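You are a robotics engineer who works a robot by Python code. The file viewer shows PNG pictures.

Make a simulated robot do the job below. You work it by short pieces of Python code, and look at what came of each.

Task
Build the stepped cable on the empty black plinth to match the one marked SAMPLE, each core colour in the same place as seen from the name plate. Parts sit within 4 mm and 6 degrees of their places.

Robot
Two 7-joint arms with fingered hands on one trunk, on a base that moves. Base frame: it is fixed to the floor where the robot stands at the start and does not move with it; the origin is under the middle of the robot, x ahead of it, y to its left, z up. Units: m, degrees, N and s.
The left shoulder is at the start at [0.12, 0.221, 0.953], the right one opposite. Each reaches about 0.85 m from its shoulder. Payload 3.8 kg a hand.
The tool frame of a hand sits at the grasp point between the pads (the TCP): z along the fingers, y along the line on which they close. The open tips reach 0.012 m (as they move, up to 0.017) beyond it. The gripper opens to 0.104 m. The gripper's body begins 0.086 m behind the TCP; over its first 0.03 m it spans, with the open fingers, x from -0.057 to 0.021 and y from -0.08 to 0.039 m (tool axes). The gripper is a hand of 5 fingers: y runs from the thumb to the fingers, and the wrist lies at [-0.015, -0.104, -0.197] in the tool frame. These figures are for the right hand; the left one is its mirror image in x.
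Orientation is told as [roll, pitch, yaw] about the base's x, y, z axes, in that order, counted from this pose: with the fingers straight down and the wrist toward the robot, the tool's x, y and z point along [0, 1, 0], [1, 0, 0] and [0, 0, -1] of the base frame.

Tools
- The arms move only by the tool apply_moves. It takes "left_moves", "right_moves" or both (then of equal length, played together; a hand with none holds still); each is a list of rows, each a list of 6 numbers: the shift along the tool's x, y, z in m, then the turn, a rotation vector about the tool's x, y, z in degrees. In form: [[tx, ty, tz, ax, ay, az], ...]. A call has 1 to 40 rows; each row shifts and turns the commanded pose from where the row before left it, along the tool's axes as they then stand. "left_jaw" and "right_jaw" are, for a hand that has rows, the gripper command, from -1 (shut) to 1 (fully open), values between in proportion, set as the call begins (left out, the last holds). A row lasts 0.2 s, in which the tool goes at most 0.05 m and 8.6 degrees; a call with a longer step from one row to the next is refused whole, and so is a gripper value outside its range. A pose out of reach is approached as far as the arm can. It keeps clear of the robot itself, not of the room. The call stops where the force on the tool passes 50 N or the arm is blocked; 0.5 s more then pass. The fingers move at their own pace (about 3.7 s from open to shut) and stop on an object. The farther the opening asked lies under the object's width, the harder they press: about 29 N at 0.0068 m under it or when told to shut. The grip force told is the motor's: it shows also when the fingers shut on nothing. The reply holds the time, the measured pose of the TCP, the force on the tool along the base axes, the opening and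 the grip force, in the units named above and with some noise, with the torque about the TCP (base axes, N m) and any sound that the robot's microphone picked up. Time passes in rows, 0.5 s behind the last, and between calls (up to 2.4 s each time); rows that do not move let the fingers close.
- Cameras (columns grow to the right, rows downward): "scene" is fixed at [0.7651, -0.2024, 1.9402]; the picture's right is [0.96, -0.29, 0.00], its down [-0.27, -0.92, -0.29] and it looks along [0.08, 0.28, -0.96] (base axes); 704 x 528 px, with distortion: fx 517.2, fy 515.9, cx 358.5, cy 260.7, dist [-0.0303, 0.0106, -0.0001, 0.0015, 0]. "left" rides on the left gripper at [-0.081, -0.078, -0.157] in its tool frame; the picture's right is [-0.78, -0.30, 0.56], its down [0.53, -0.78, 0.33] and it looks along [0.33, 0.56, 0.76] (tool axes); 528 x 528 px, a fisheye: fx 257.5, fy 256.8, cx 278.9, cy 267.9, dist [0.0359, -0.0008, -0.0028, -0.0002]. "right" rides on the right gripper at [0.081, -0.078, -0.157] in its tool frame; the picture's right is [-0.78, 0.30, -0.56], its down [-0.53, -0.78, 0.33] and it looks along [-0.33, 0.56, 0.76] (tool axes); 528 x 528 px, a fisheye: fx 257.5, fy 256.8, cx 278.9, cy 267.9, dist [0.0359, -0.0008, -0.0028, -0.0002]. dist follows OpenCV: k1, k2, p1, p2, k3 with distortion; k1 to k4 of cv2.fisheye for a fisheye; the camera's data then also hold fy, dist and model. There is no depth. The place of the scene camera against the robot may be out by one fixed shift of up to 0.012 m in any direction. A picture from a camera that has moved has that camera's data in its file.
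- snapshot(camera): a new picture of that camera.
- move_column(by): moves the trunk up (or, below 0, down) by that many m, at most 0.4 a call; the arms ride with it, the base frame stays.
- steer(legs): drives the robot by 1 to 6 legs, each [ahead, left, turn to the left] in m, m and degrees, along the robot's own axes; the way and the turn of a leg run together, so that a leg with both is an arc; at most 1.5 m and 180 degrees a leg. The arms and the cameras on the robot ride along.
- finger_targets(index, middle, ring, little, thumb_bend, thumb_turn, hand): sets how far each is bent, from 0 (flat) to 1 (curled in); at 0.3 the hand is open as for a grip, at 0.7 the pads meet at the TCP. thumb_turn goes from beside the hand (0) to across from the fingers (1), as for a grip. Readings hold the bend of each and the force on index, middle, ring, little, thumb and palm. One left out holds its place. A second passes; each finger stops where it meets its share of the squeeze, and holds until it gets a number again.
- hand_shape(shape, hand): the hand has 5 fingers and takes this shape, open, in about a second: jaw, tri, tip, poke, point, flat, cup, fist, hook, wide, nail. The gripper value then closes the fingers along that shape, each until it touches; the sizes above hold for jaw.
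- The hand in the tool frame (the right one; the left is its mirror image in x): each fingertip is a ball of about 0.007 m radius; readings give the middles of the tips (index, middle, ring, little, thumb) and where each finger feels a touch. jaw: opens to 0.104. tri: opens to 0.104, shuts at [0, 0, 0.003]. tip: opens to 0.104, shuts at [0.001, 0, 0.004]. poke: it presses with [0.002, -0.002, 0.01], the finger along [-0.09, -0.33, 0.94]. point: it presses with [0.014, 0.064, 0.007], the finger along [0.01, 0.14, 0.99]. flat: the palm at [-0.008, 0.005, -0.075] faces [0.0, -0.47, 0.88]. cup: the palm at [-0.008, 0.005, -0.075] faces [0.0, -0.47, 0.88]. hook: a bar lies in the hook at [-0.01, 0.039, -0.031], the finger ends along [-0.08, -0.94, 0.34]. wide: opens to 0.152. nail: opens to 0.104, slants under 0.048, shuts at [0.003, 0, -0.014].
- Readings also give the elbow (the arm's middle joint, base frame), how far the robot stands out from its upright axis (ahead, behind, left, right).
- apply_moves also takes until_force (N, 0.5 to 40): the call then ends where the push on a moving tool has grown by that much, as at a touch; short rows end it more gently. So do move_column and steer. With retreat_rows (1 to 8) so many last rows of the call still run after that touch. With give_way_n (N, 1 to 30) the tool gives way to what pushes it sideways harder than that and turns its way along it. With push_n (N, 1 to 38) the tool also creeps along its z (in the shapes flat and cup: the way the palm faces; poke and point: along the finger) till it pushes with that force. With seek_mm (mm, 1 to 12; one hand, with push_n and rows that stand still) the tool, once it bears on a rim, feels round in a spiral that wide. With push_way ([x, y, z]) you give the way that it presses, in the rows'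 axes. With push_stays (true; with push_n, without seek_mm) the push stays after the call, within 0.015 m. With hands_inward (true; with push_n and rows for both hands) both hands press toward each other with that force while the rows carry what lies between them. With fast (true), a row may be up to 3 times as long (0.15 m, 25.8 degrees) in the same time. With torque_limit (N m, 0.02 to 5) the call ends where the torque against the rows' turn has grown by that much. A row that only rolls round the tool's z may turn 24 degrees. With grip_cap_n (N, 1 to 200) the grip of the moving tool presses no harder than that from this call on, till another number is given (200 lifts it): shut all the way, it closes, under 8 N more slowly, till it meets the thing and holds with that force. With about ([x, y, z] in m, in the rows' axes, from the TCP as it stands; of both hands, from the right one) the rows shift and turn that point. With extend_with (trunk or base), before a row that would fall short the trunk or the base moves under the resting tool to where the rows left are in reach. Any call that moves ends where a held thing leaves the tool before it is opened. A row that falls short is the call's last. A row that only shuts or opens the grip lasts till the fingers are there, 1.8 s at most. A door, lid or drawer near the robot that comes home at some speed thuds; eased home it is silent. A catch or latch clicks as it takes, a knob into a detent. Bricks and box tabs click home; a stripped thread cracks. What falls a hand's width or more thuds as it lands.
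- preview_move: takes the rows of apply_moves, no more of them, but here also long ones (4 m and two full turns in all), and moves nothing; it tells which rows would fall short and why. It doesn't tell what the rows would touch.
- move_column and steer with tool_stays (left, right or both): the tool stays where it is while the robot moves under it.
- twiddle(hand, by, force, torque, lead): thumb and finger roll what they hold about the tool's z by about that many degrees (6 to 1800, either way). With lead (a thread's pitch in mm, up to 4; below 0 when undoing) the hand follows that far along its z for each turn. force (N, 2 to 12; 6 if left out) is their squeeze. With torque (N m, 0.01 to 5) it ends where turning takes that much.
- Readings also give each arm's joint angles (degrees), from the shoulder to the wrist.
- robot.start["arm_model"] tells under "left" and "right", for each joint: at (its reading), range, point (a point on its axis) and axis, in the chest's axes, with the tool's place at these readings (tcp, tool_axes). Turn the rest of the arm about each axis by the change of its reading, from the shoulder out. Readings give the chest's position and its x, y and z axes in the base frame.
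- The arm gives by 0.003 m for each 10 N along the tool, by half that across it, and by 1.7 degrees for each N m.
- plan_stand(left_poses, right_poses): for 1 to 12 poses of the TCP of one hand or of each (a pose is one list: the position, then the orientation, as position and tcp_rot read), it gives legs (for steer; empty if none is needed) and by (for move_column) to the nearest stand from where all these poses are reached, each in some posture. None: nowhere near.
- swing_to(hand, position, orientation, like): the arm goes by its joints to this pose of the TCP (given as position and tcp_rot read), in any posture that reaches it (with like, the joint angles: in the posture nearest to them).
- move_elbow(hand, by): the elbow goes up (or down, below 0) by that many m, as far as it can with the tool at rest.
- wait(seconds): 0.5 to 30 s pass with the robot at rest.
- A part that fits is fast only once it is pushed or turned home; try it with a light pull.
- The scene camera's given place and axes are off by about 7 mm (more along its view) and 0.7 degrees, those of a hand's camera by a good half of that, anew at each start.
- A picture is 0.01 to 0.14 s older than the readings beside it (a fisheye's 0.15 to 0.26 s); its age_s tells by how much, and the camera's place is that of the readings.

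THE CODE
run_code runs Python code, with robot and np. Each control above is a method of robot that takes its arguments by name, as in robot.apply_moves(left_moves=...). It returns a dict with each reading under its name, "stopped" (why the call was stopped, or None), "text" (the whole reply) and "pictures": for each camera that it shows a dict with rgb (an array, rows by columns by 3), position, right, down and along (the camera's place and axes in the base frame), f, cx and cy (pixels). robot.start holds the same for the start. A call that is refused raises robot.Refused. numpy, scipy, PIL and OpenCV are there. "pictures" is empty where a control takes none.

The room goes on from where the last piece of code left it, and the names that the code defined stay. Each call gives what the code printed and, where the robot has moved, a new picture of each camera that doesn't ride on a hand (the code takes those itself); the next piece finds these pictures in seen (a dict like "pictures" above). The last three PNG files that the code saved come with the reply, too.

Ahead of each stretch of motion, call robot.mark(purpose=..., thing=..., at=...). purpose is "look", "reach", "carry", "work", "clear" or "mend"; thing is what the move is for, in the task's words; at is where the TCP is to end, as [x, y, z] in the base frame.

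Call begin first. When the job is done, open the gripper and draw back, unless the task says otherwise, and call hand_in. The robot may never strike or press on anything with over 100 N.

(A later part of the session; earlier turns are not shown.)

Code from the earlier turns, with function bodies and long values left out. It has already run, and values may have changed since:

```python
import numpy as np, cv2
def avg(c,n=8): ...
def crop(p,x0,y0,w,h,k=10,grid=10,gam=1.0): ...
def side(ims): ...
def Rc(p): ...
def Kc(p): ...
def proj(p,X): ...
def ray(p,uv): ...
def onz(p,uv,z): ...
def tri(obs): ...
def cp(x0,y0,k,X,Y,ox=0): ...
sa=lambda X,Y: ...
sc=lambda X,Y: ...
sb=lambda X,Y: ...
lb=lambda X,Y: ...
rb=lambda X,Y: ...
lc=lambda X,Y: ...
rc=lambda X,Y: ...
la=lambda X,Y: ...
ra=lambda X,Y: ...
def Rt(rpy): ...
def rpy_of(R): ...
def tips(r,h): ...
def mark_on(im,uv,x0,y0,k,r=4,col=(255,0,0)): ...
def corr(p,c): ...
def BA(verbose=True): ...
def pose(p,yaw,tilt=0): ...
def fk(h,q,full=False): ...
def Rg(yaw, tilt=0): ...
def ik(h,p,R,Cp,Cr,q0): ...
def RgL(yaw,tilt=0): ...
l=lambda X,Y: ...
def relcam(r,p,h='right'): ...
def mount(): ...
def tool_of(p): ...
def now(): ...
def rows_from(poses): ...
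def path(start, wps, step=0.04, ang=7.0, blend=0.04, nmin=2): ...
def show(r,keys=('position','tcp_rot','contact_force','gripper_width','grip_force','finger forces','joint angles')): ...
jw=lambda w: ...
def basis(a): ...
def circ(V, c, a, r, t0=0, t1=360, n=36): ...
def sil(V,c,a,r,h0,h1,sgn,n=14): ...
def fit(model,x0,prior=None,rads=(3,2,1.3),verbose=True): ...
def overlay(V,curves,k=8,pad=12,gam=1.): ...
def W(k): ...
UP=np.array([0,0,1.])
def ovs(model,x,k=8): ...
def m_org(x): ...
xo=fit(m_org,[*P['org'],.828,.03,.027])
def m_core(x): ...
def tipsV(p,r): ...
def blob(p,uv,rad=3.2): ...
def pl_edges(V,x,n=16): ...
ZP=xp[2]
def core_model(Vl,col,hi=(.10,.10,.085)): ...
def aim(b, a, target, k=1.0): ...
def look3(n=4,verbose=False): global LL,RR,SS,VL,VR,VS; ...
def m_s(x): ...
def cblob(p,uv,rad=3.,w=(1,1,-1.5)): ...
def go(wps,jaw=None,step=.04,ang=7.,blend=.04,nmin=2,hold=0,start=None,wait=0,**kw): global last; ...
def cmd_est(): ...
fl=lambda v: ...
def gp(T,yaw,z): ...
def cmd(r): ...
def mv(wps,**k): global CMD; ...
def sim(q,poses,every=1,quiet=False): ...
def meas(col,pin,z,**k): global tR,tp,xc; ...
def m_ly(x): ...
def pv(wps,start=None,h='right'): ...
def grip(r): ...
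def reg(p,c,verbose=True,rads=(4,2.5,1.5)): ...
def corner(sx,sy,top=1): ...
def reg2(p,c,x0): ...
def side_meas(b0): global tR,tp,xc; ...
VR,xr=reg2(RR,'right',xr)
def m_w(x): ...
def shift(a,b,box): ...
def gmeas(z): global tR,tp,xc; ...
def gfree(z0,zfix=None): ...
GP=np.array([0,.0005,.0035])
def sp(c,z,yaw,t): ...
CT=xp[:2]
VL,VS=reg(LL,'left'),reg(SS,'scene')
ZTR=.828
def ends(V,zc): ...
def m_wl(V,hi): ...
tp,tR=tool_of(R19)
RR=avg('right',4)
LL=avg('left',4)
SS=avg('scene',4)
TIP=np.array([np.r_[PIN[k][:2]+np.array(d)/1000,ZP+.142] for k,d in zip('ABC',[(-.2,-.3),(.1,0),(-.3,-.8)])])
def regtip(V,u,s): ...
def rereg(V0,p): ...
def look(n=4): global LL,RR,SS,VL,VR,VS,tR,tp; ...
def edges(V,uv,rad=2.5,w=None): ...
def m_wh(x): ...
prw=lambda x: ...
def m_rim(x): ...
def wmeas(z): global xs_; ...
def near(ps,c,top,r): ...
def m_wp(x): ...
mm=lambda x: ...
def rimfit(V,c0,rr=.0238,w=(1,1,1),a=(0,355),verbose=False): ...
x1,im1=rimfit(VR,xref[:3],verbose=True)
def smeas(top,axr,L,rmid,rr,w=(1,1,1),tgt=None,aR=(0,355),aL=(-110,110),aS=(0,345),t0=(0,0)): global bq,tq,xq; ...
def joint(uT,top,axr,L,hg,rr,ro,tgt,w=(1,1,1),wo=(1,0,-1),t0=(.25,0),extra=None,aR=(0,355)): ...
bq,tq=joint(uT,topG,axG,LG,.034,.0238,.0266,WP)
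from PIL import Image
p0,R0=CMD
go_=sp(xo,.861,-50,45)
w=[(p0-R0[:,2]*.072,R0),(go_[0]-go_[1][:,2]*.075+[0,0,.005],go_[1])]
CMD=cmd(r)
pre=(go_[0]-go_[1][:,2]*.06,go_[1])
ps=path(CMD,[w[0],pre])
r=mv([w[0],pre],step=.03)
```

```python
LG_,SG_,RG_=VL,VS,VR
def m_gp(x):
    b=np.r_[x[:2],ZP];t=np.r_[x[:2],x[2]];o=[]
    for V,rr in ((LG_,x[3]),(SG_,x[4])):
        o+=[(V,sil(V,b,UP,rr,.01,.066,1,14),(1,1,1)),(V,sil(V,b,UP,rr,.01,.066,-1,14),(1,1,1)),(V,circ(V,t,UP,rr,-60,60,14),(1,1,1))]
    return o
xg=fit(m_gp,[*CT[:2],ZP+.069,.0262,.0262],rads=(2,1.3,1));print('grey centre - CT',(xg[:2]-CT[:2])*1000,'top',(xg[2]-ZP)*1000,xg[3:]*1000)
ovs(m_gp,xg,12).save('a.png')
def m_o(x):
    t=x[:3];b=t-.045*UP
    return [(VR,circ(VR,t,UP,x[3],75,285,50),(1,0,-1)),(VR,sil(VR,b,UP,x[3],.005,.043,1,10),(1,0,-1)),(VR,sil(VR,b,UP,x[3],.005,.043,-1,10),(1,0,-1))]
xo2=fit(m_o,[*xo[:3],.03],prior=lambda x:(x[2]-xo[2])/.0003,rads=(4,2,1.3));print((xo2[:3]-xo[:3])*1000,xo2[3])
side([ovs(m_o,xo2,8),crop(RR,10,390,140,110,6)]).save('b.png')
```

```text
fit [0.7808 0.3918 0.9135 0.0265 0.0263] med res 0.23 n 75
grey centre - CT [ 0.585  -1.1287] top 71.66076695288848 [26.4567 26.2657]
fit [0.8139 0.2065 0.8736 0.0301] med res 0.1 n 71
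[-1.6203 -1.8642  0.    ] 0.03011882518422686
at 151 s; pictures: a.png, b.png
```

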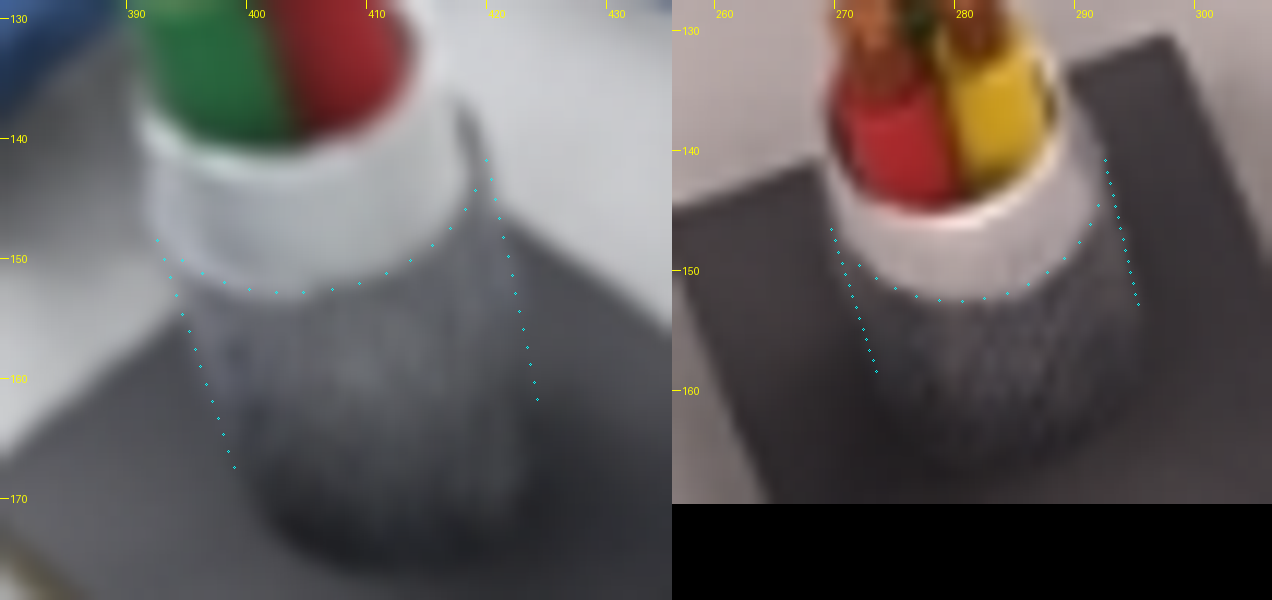

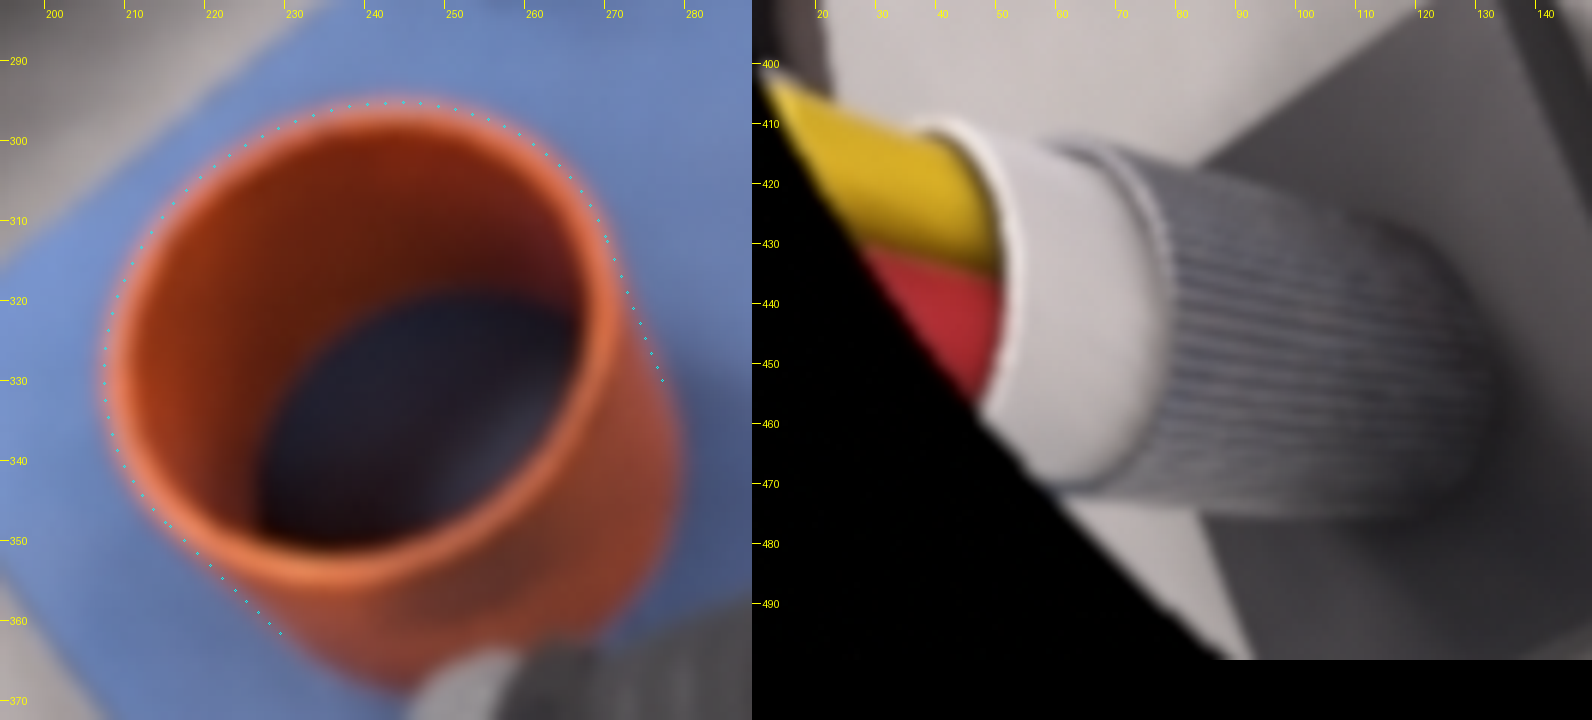

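```python
oc=(xo[:2]+xo2[:2])/2
go_=sp(oc,.860,-50,45)
r=mv([go_],step=.016);show(r);grip(r)
look()
xo3=fit(m_o,xo2,prior=lambda x:(x[3]-.0301)/.00003,rads=(5,2,1.3));print((xo3[:3]-xo[:3])*1000,xo3[3])
g=np.r_[xo3[:2],(tp+tR@GP)[2]];print('axis at grip height in tool',tR.T@(g-tp)*1000,'below top',(xo3[2]-g[2])*1000)
side([ovs(m_o,xo3,7),crop(RR,210,200,160,200,4)]).save('b.png')
```

```text
t 152.9 stopped: None | position=[0.8118, 0.2068, 0.8603] tcp_rot=[44.9, -0.1, -49.9] contact_force=[0.4, 0.6, 0.0] gripper_width=0.0787 grip_force=0.0 finger forces=[0.1, 0.0, 0.0, 0.0, 0.0, 0.1] joint angles=[138.2, 50.0, -112.4, 113.4, -132.4, 65.5, -37.5]
   tool [0.8127 0.2052 0.8606] [ 44.99  -0.03 -49.9 ] err mm [ 0.2 -1.  -1.9] rows 6 ['stops so far: 1']
t 152.9 stopped: None | position=[0.8118, 0.2068, 0.8603] tcp_rot=[44.9, -0.1, -49.9] contact_force=[0.4, 0.6, 0.0] gripper_width=0.0787 grip_force=0.0 finger forces=[0.1, 0.0, 0.0, 0.0, 0.0, 0.1] joint angles=[138.2, 50.0, -112.4, 113.4, -132.4, 65.5, -37.5]
  mean force None elbow [0.438, -0.0736, 1.0302]
fit [0.8141 0.2067 0.872  0.0301] med res 0.11 n 64
[-1.4419 -1.6884 -1.6764] 0.030099999867505528
axis at grip height in tool [-0.4789  0.8827  3.0216] below top 14.028803291660342
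at 153 s; pictures: scene, b.png
```

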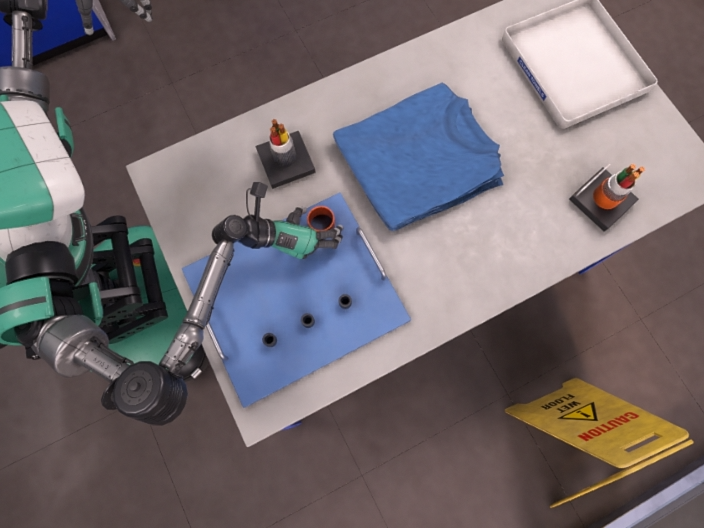

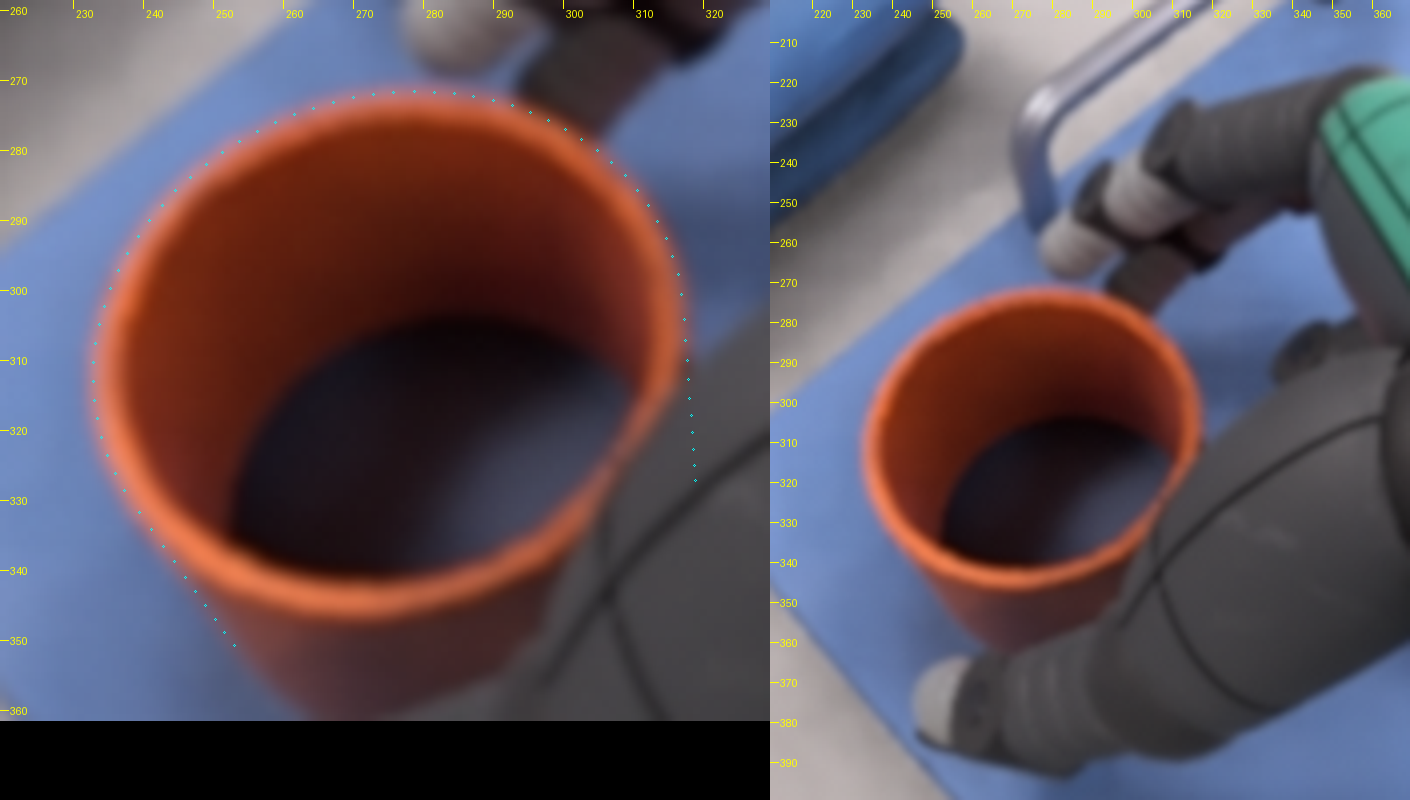

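```python
xr0,im0=rimfit(VR,xo3[:3],.0286,'ridge1.2',(60,370));print('standing rim',xr0[:3],np.degrees(xr0[3:]))
xr0b,im0b=rimfit(VR,xo3[:3],.0286,'ridge1.2',(-10,300));print('standing rim',xr0b[:3],np.degrees(xr0b[3:]))
VR0=VR
robot.mark(purpose='reach',thing='orange outer sleeve',at=[float(v) for v in go_[0]])
r=robot.apply_moves(right_moves=[[0]*6]*6,right_jaw=-1,grip_cap_n=14);show(r);grip(r);CMD=cmd(r)
look()
xr1,im1=rimfit(VR,xr0[:3],.0286,'ridge1.2',(60,370));print('gripped rim',xr1[:3],np.degrees(xr1[3:]))
side([im0,im0b]).save('a.png')
side([im1,crop(RR,210,200,160,200,4)]).save('b.png')
```

```text
standing rim [0.8141 0.2068 0.8721] [-1.2317 -0.0498]
standing rim [0.8142 0.2068 0.872 ] [-0.9818  0.0947]
t 155.4 stopped: None | position=[0.8117, 0.2068, 0.8607] tcp_rot=[45.0, 0.0, -49.8] contact_force=[0.0, 0.0, 0.6] gripper_width=0.0535 grip_force=13.9 finger forces=[6.7, 6.8, 0.0, 0.0, 13.2, 0.0] joint angles=[138.2, 50.0, -112.4, 113.5, -132.4, 65.5, -37.5]
  finger 0 tip [ 8.  33.1  4.4] touch [ 8.9 28.6  2.6]
  finger 1 tip [-9.6 33.1  3.8] touch [-7.3 28.8  4.4]
  finger 4 tip [  0.3 -35.7   3.6] touch [  1.  -30.7   3.3]
  mean force [0.06, 0.18, 0.18] elbow [0.438, -0.0736, 1.0302]
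gripped rim [0.8136 0.2061 0.8721] [-2.0431 -0.279 ]
at 155 s; pictures: scene, a.png, b.png
```

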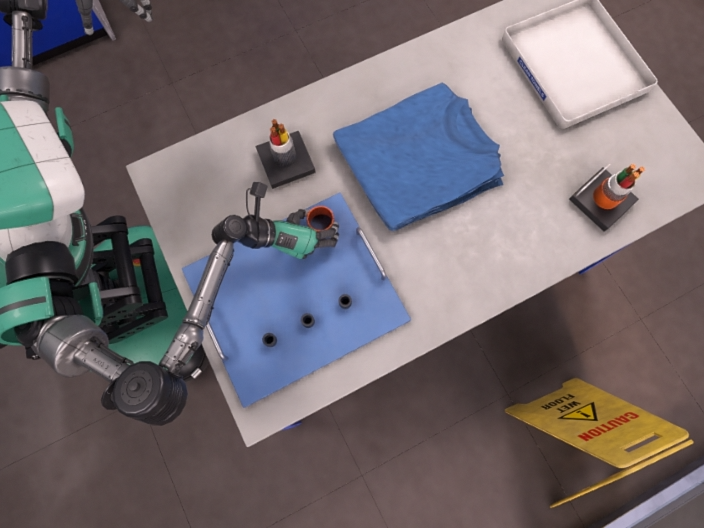

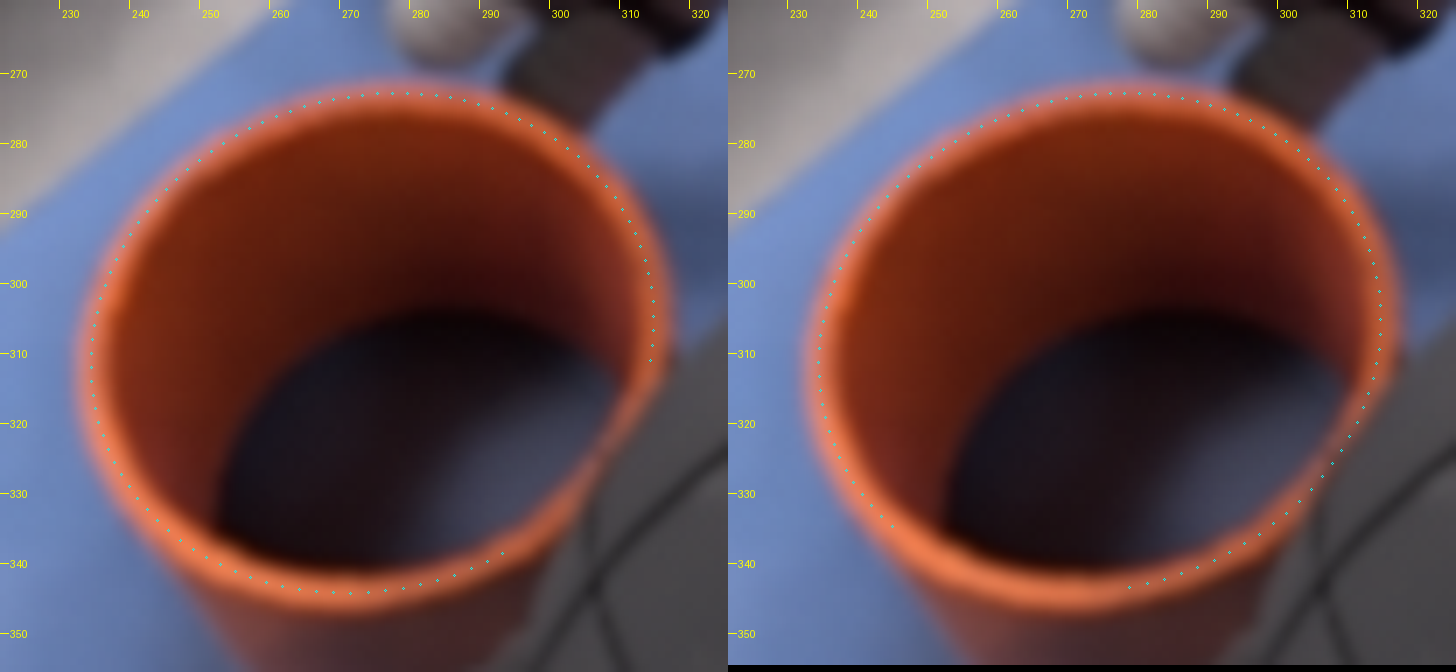

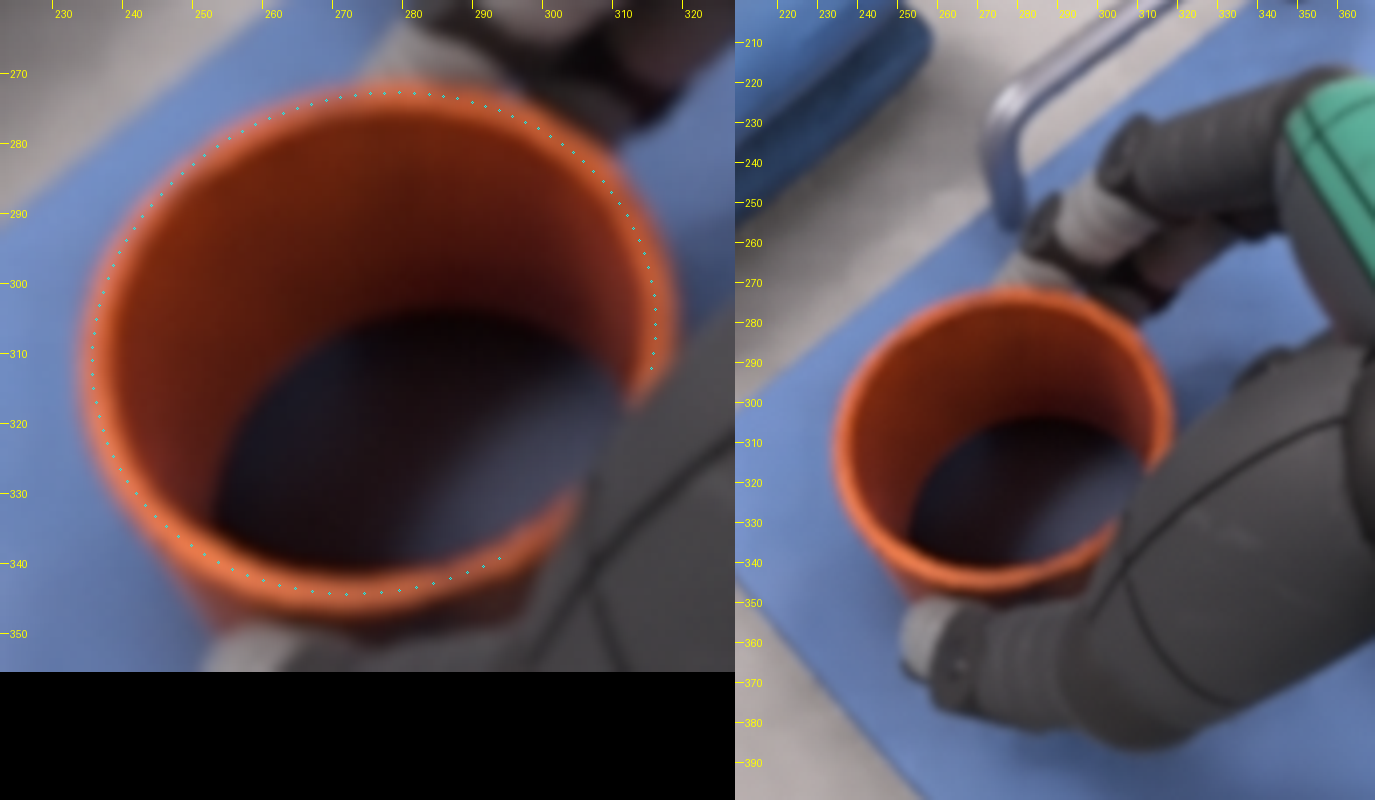

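```python
VR1=VR;tp1,tR1=tp.copy(),tR.copy()
otop=tR.T@(xr1[:3]-tp);oax=tR.T@UP;LO=.045
GC=np.array([.7807,.3920,ZP+.069])
OFF=np.array([.0014,.0028,.0013])
lowrim=xr1[:3]-LO*UP+OFF
d=np.r_[GC[:2],.998]-lowrim
p0,R0=CMD
pe=p0+d+(tp-p0)*0
print(p0,tp,pe)
w=[(p0+[0,.004,.07],R0),(np.r_[p0[:2]+.47*d[:2],pe[2]+.002],R0),(pe,R0)]
ps=path(CMD,w,step=.03)
for p,_ in ps:print(np.round(p,3),'dist',round(np.hypot(*(p+lowrim-p0-GC)[:2]),3),'rim',round((p+lowrim-p0)[2],3))
print(pv(w));sim(r['right_joint angles'],ps,4)
assert all(np.hypot(*(p+lowrim-p0-GC)[:2])>.075 or (p+lowrim-p0)[2]>.995 for p,_ in ps)
robot.mark(purpose='carry',thing='orange outer sleeve',at=[float(pe[0]),float(pe[1]),float(p0[2]+ZP-ZTR)])
r=mv(w,step=.03,hold=1);show(r);grip(r)
look()
side([crop(LL,335,45,120,160,5),crop(SS,230,85,90,110,7)]).save('a.png')
crop(RR,210,240,160,190,6).save('b.png')
```

```text
[0.8127 0.206  0.8626] [0.8121 0.2062 0.8608] [0.7784 0.3892 1.0321]
[0.813 0.206 0.863] dist 0.186 rim 0.828
[0.813 0.206 0.87 ] dist 0.186 rim 0.836
[0.813 0.208 0.889] dist 0.185 rim 0.855
[0.812 0.211 0.916] dist 0.182 rim 0.882
[0.811 0.219 0.94 ] dist 0.173 rim 0.906
[0.808 0.234 0.963] dist 0.158 rim 0.928
[0.805 0.251 0.984] dist 0.14 rim 0.95
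[0.801 0.269 1.005] dist 0.123 rim 0.971
[0.797 0.288 1.022] dist 0.103 rim 0.988
[0.793 0.31  1.031] dist 0.08 rim 0.997
[0.788 0.336 1.033] dist 0.054 rim 0.999
[0.783 0.363 1.033] dist 0.026 rim 0.999
[0.78  0.382 1.032] dist 0.008 rim 0.998
[0.778 0.389 1.032] dist 0.0 rim 0.998
every row is in reach
0 [0.813 0.206 0.863] [ 45.  -0. -50.] [ 139.   50. -112.  113. -132.   66.  -38.] elb [ 0.44  -0.076  1.031] wr [0.676 0.184 0.96 ]
4 [0.811 0.219 0.94 ] [ 45.  -0. -50.] [ 145.   47. -107.  110. -121.   70.  -45.] elb [ 0.437 -0.065  1.06 ] wr [0.674 0.198 1.038]
8 [0.797 0.288 1.022] [ 45.  -0. -50.] [ 151.   35. -101.  100. -111.   78.  -46.] elb [ 0.453 -0.011  1.104] wr [0.66  0.266 1.12 ]
12 [0.78  0.382 1.032] [ 45.  -0. -50.] [ 151.   19.  -98.   92. -109.   83.  -40.] elb [0.473 0.063 1.124] wr [0.643 0.36  1.13 ]
13 [0.778 0.389 1.032] [ 45.  -0. -50.] [ 151.   18.  -98.   92. -109.   83.  -40.] elb [0.474 0.069 1.125] wr [0.641 0.367 1.13 ]
t 158.4 stopped: None | position=[0.7779, 0.3908, 1.0329] tcp_rot=[45.1, 0.0, -49.8] contact_force=[-0.7, 0.3, 0.1] gripper_width=0.0527 grip_force=13.9 finger forces=[6.6, 7.2, 0.0, 0.0, 13.7, 0.0] joint angles=[151.4, 17.8, -98.6, 91.8, -108.5, 82.7, -39.7]
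   tool [0.7782 0.3896 1.0311] [ 45.     0.03 -49.96] err mm [-0.3  0.4 -1. ] rows 14 ['stops so far: 1']
t 158.4 stopped: None | position=[0.7779, 0.3908, 1.0329] tcp_rot=[45.1, 0.0, -49.8] contact_force=[-0.7, 0.3, 0.1] gripper_width=0.0527 grip_force=13.9 finger forces=[6.6, 7.2, 0.0, 0.0, 13.7, 0.0] joint angles=[151.4, 17.8, -98.6, 91.8, -108.5, 82.7, -39.7]
  finger 0 tip [ 8.8 32.4  4.2] touch [ 8.1 28.2  3.1]
  finger 1 tip [-8.3 34.   4.6] touch [-8.3 29.6  4.5]
  finger 4 tip [ -1.2 -35.6   3.2] touch [ -0.4 -31.3   3.2]
  mean force None elbow [0.4741, 0.0713, 1.1278]
at 158 s; pictures: scene, a.png, b.png
```

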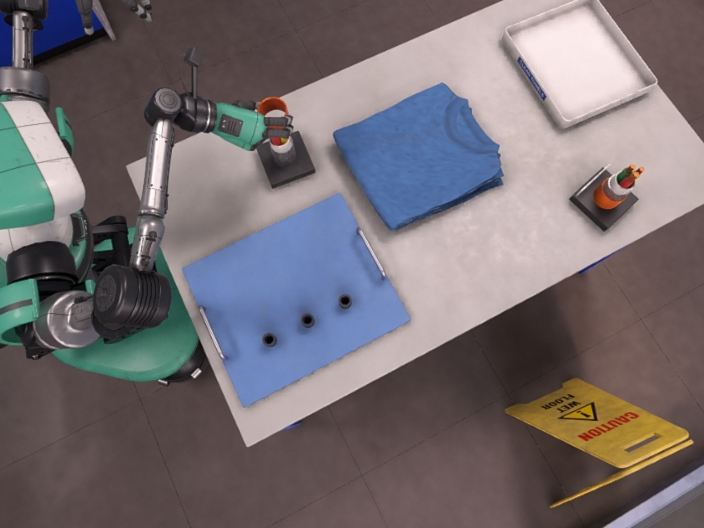

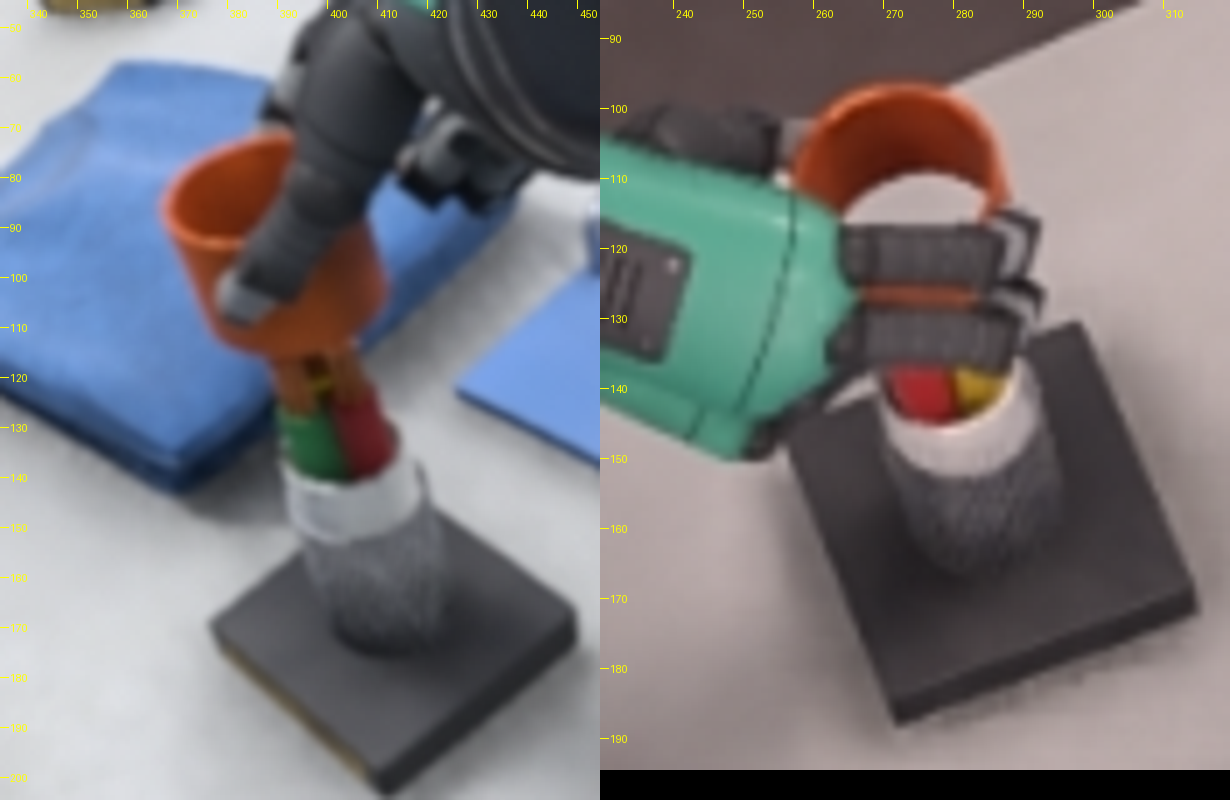

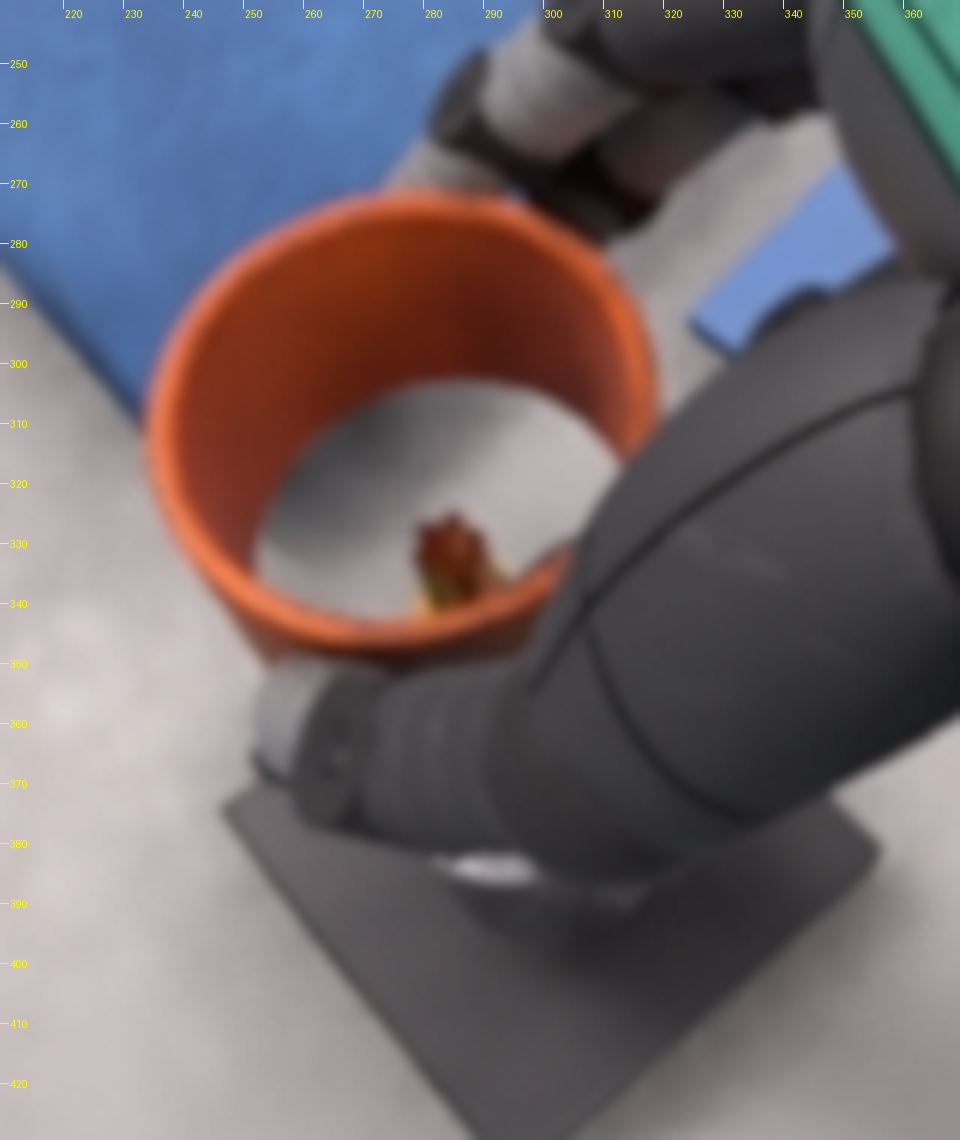

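```python
def omeas(n=4):
    global xq,bq,tq,x1
    look(n)
    x1,im=rimfit(VR,tp+tR@otop,.0286,'ridge1.2',(60,370))
    print('in hand top',tR.T@(x1[:3]-tp)*1000,'was',otop*1000,'tilt raw',np.degrees(x1[3:]),'(standing read',np.degrees(xr0[3:]),np.degrees(xr1[3:]),') rigid',np.degrees((tR@oax)[:2]))
    a=tR@oax;wo=(1,-.5,-.5)
    def mm(x):
        t=x[:3];a=np.r_[x[3:5],1];a/=np.linalg.norm(a);b=t-LO*a
        return [(VL,circ(VL,t,a,x[5],-170,-85,14),wo),(VL,circ(VL,b,a,x[5],-75,75,20),wo),(VL,sil(VL,b,a,x[5],.003,.042,-1,12),wo),(VL,sil(VL,b,a,x[5],.002,.022,1,8),wo),(VL,circ(VL,t,a,.0286,-150,-20,16),'ridge1'),(VS,circ(VS,t,a,x[6],85,255,26),wo)]
    a0=a[:2]/a[2]
    xq=fit(mm,[*(x1[:3]+OFF),*a0,.030,.030],prior=lambda x:np.r_[(x[3:5]-a0)/np.radians(.7)*.5,(x[5:7]-.030)/.0003*.3],rads=(3,2,1.3))
    a=np.r_[xq[3:5],1];a/=np.linalg.norm(a);bq=xq[:3]-LO*a;tq=xq[3:5]
    print('L+S: lower rim - target',(bq-GC)*1000,'tilt',np.degrees(tq),'| hand cam + OFF',(x1[:3]+OFF-LO*(tR@oax)-GC)*1000,'| rigid',(tp+tR@(otop-LO*oax)+OFF-GC)*1000)
    side([im,ovs(mm,xq,10)]).save('a.png')
omeas()
print(proj(VR,TIP-OFF))
```

```text
in hand top [ 8.0747  1.4826 -6.1817] was [ 8.7682  1.0889 -7.2548] tilt raw [-2.7977  0.9219] (standing read [-1.2317 -0.0498] [-2.0431 -0.279 ] ) rigid [ 0.0766 -0.0811]
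fit [ 0.7812  0.3907  1.0457 -0.0052  0.0021  0.0296  0.0297] med res 0.11 n 99
L+S: lower rim - target [ 0.7512 -1.3862 89.813 ] tilt [-0.2996  0.123 ] | hand cam + OFF [ 0.6267  0.9063 87.6819] | rigid [ 0.1684  1.0345 88.9313]
[[278.4083 346.8693]
 [285.3862 328.9729]
 [299.3637 342.5832]]
at 158 s; pictures: a.png
```

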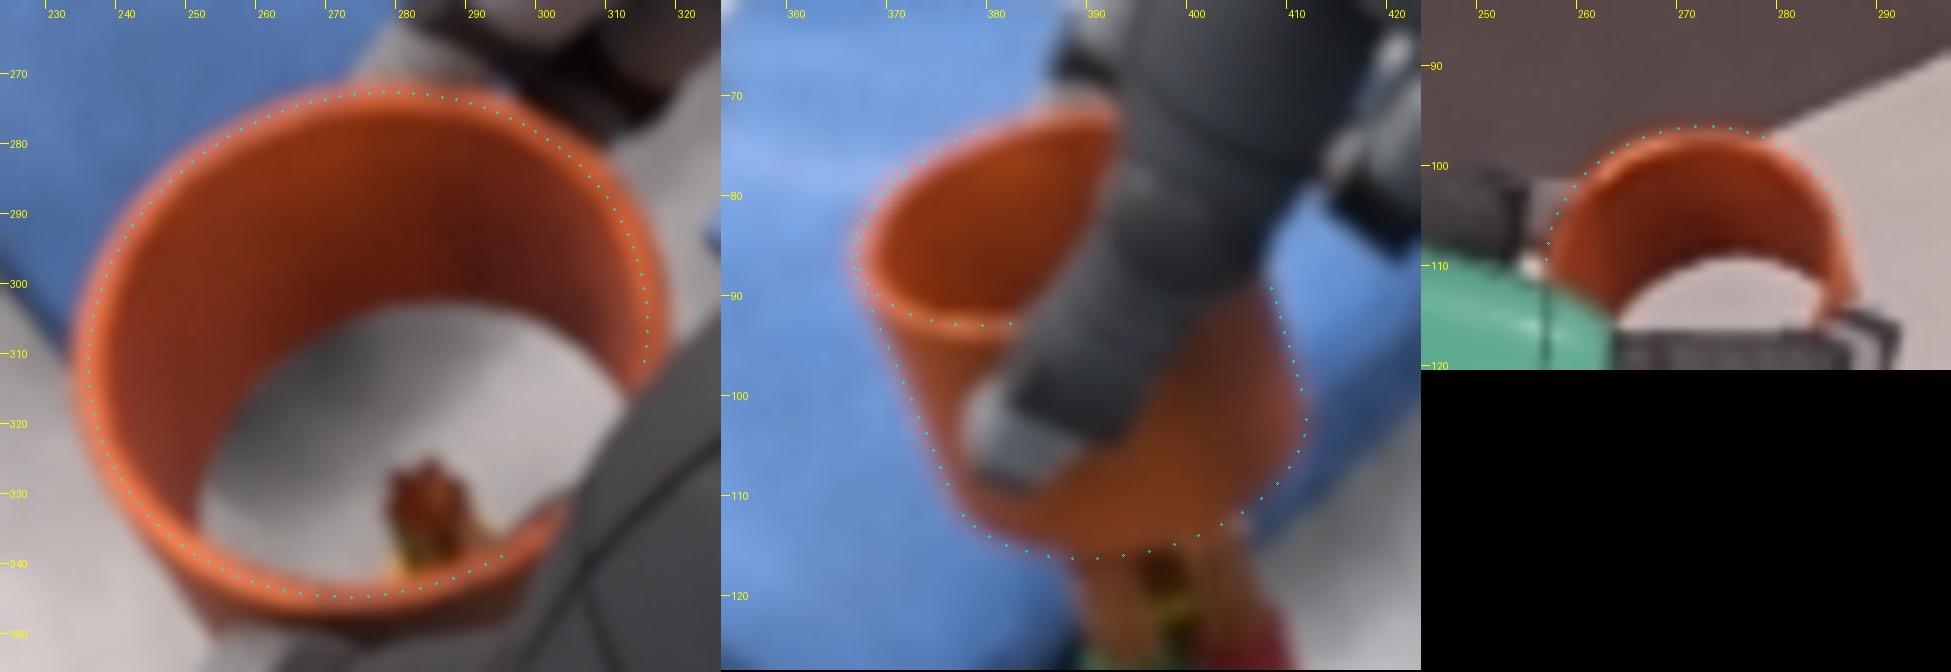

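```python
p0,R0=CMD
r=mv([(p0+[-.0005,0,-.083],R0)],step=.005,until_force=3);show(r);grip(r)
omeas(6)
side([crop(LL,350,70,110,140,6),crop(RR,215,250,130,140,6)]).save('b.png')
print(proj(VR,TIP-OFF))
crop(RR,230,250,90,100,11,gam=.8).save('c.png')
```

```text
t 162.4 stopped: None | position=[0.7773, 0.3882, 0.949] tcp_rot=[45.1, 0.0, -49.8] contact_force=[-0.6, 0.4, -0.1] gripper_width=0.0527 grip_force=14.1 finger forces=[6.8, 6.6, 0.1, 0.1, 13.4, 0.0] joint angles=[145.7, 19.5, -103.5, 100.6, -116.3, 80.2, -29.8]
   tool [0.7778 0.3869 0.9481] [ 44.98  -0.03 -49.88] err mm [-0.1 -2.3 -1. ] rows 19 ['stops so far: 1']
t 162.4 stopped: None | position=[0.7773, 0.3882, 0.949] tcp_rot=[45.1, 0.0, -49.8] contact_force=[-0.6, 0.4, -0.1] gripper_width=0.0527 grip_force=14.1 finger forces=[6.8, 6.6, 0.1, 0.1, 13.4, 0.0] joint angles=[145.7, 19.5, -103.5, 100.6, -116.3, 80.2, -29.8]
  finger 0 tip [ 8.8 32.4  4.2] touch [ 8.  28.   3.1]
  finger 1 tip [-9.1 33.2  3.4] touch [-7.8 27.8  3.4]
  finger 4 tip [  1.5 -35.9   3.5] touch [  1.1 -31.6   3. ]
  mean force None elbow [0.4927, 0.0614, 1.1007]
in hand top [ 8.9399  1.1461 -6.6343] was [ 8.7682  1.0889 -7.2548] tilt raw [-2.9431  0.5092] (standing read [-1.2317 -0.0498] [-2.0431 -0.279 ] ) rigid [ 0.0536 -0.0287]
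fit [ 0.7815  0.3922  0.9623 -0.0062 -0.0009  0.0298  0.0289] med res 0.21 n 94
L+S: lower rim - target [1.0365 0.2447 6.4068] tilt [-0.3534 -0.0509] | hand cam + OFF [ 0.1613 -1.3217  5.0649] | rigid [-0.3039 -1.6387  5.3826]
[[252.5025 300.4672]
 [263.755  277.0739]
 [282.6248 294.1461]]
at 162 s; pictures: scene, a.png, b.png, c.png
```

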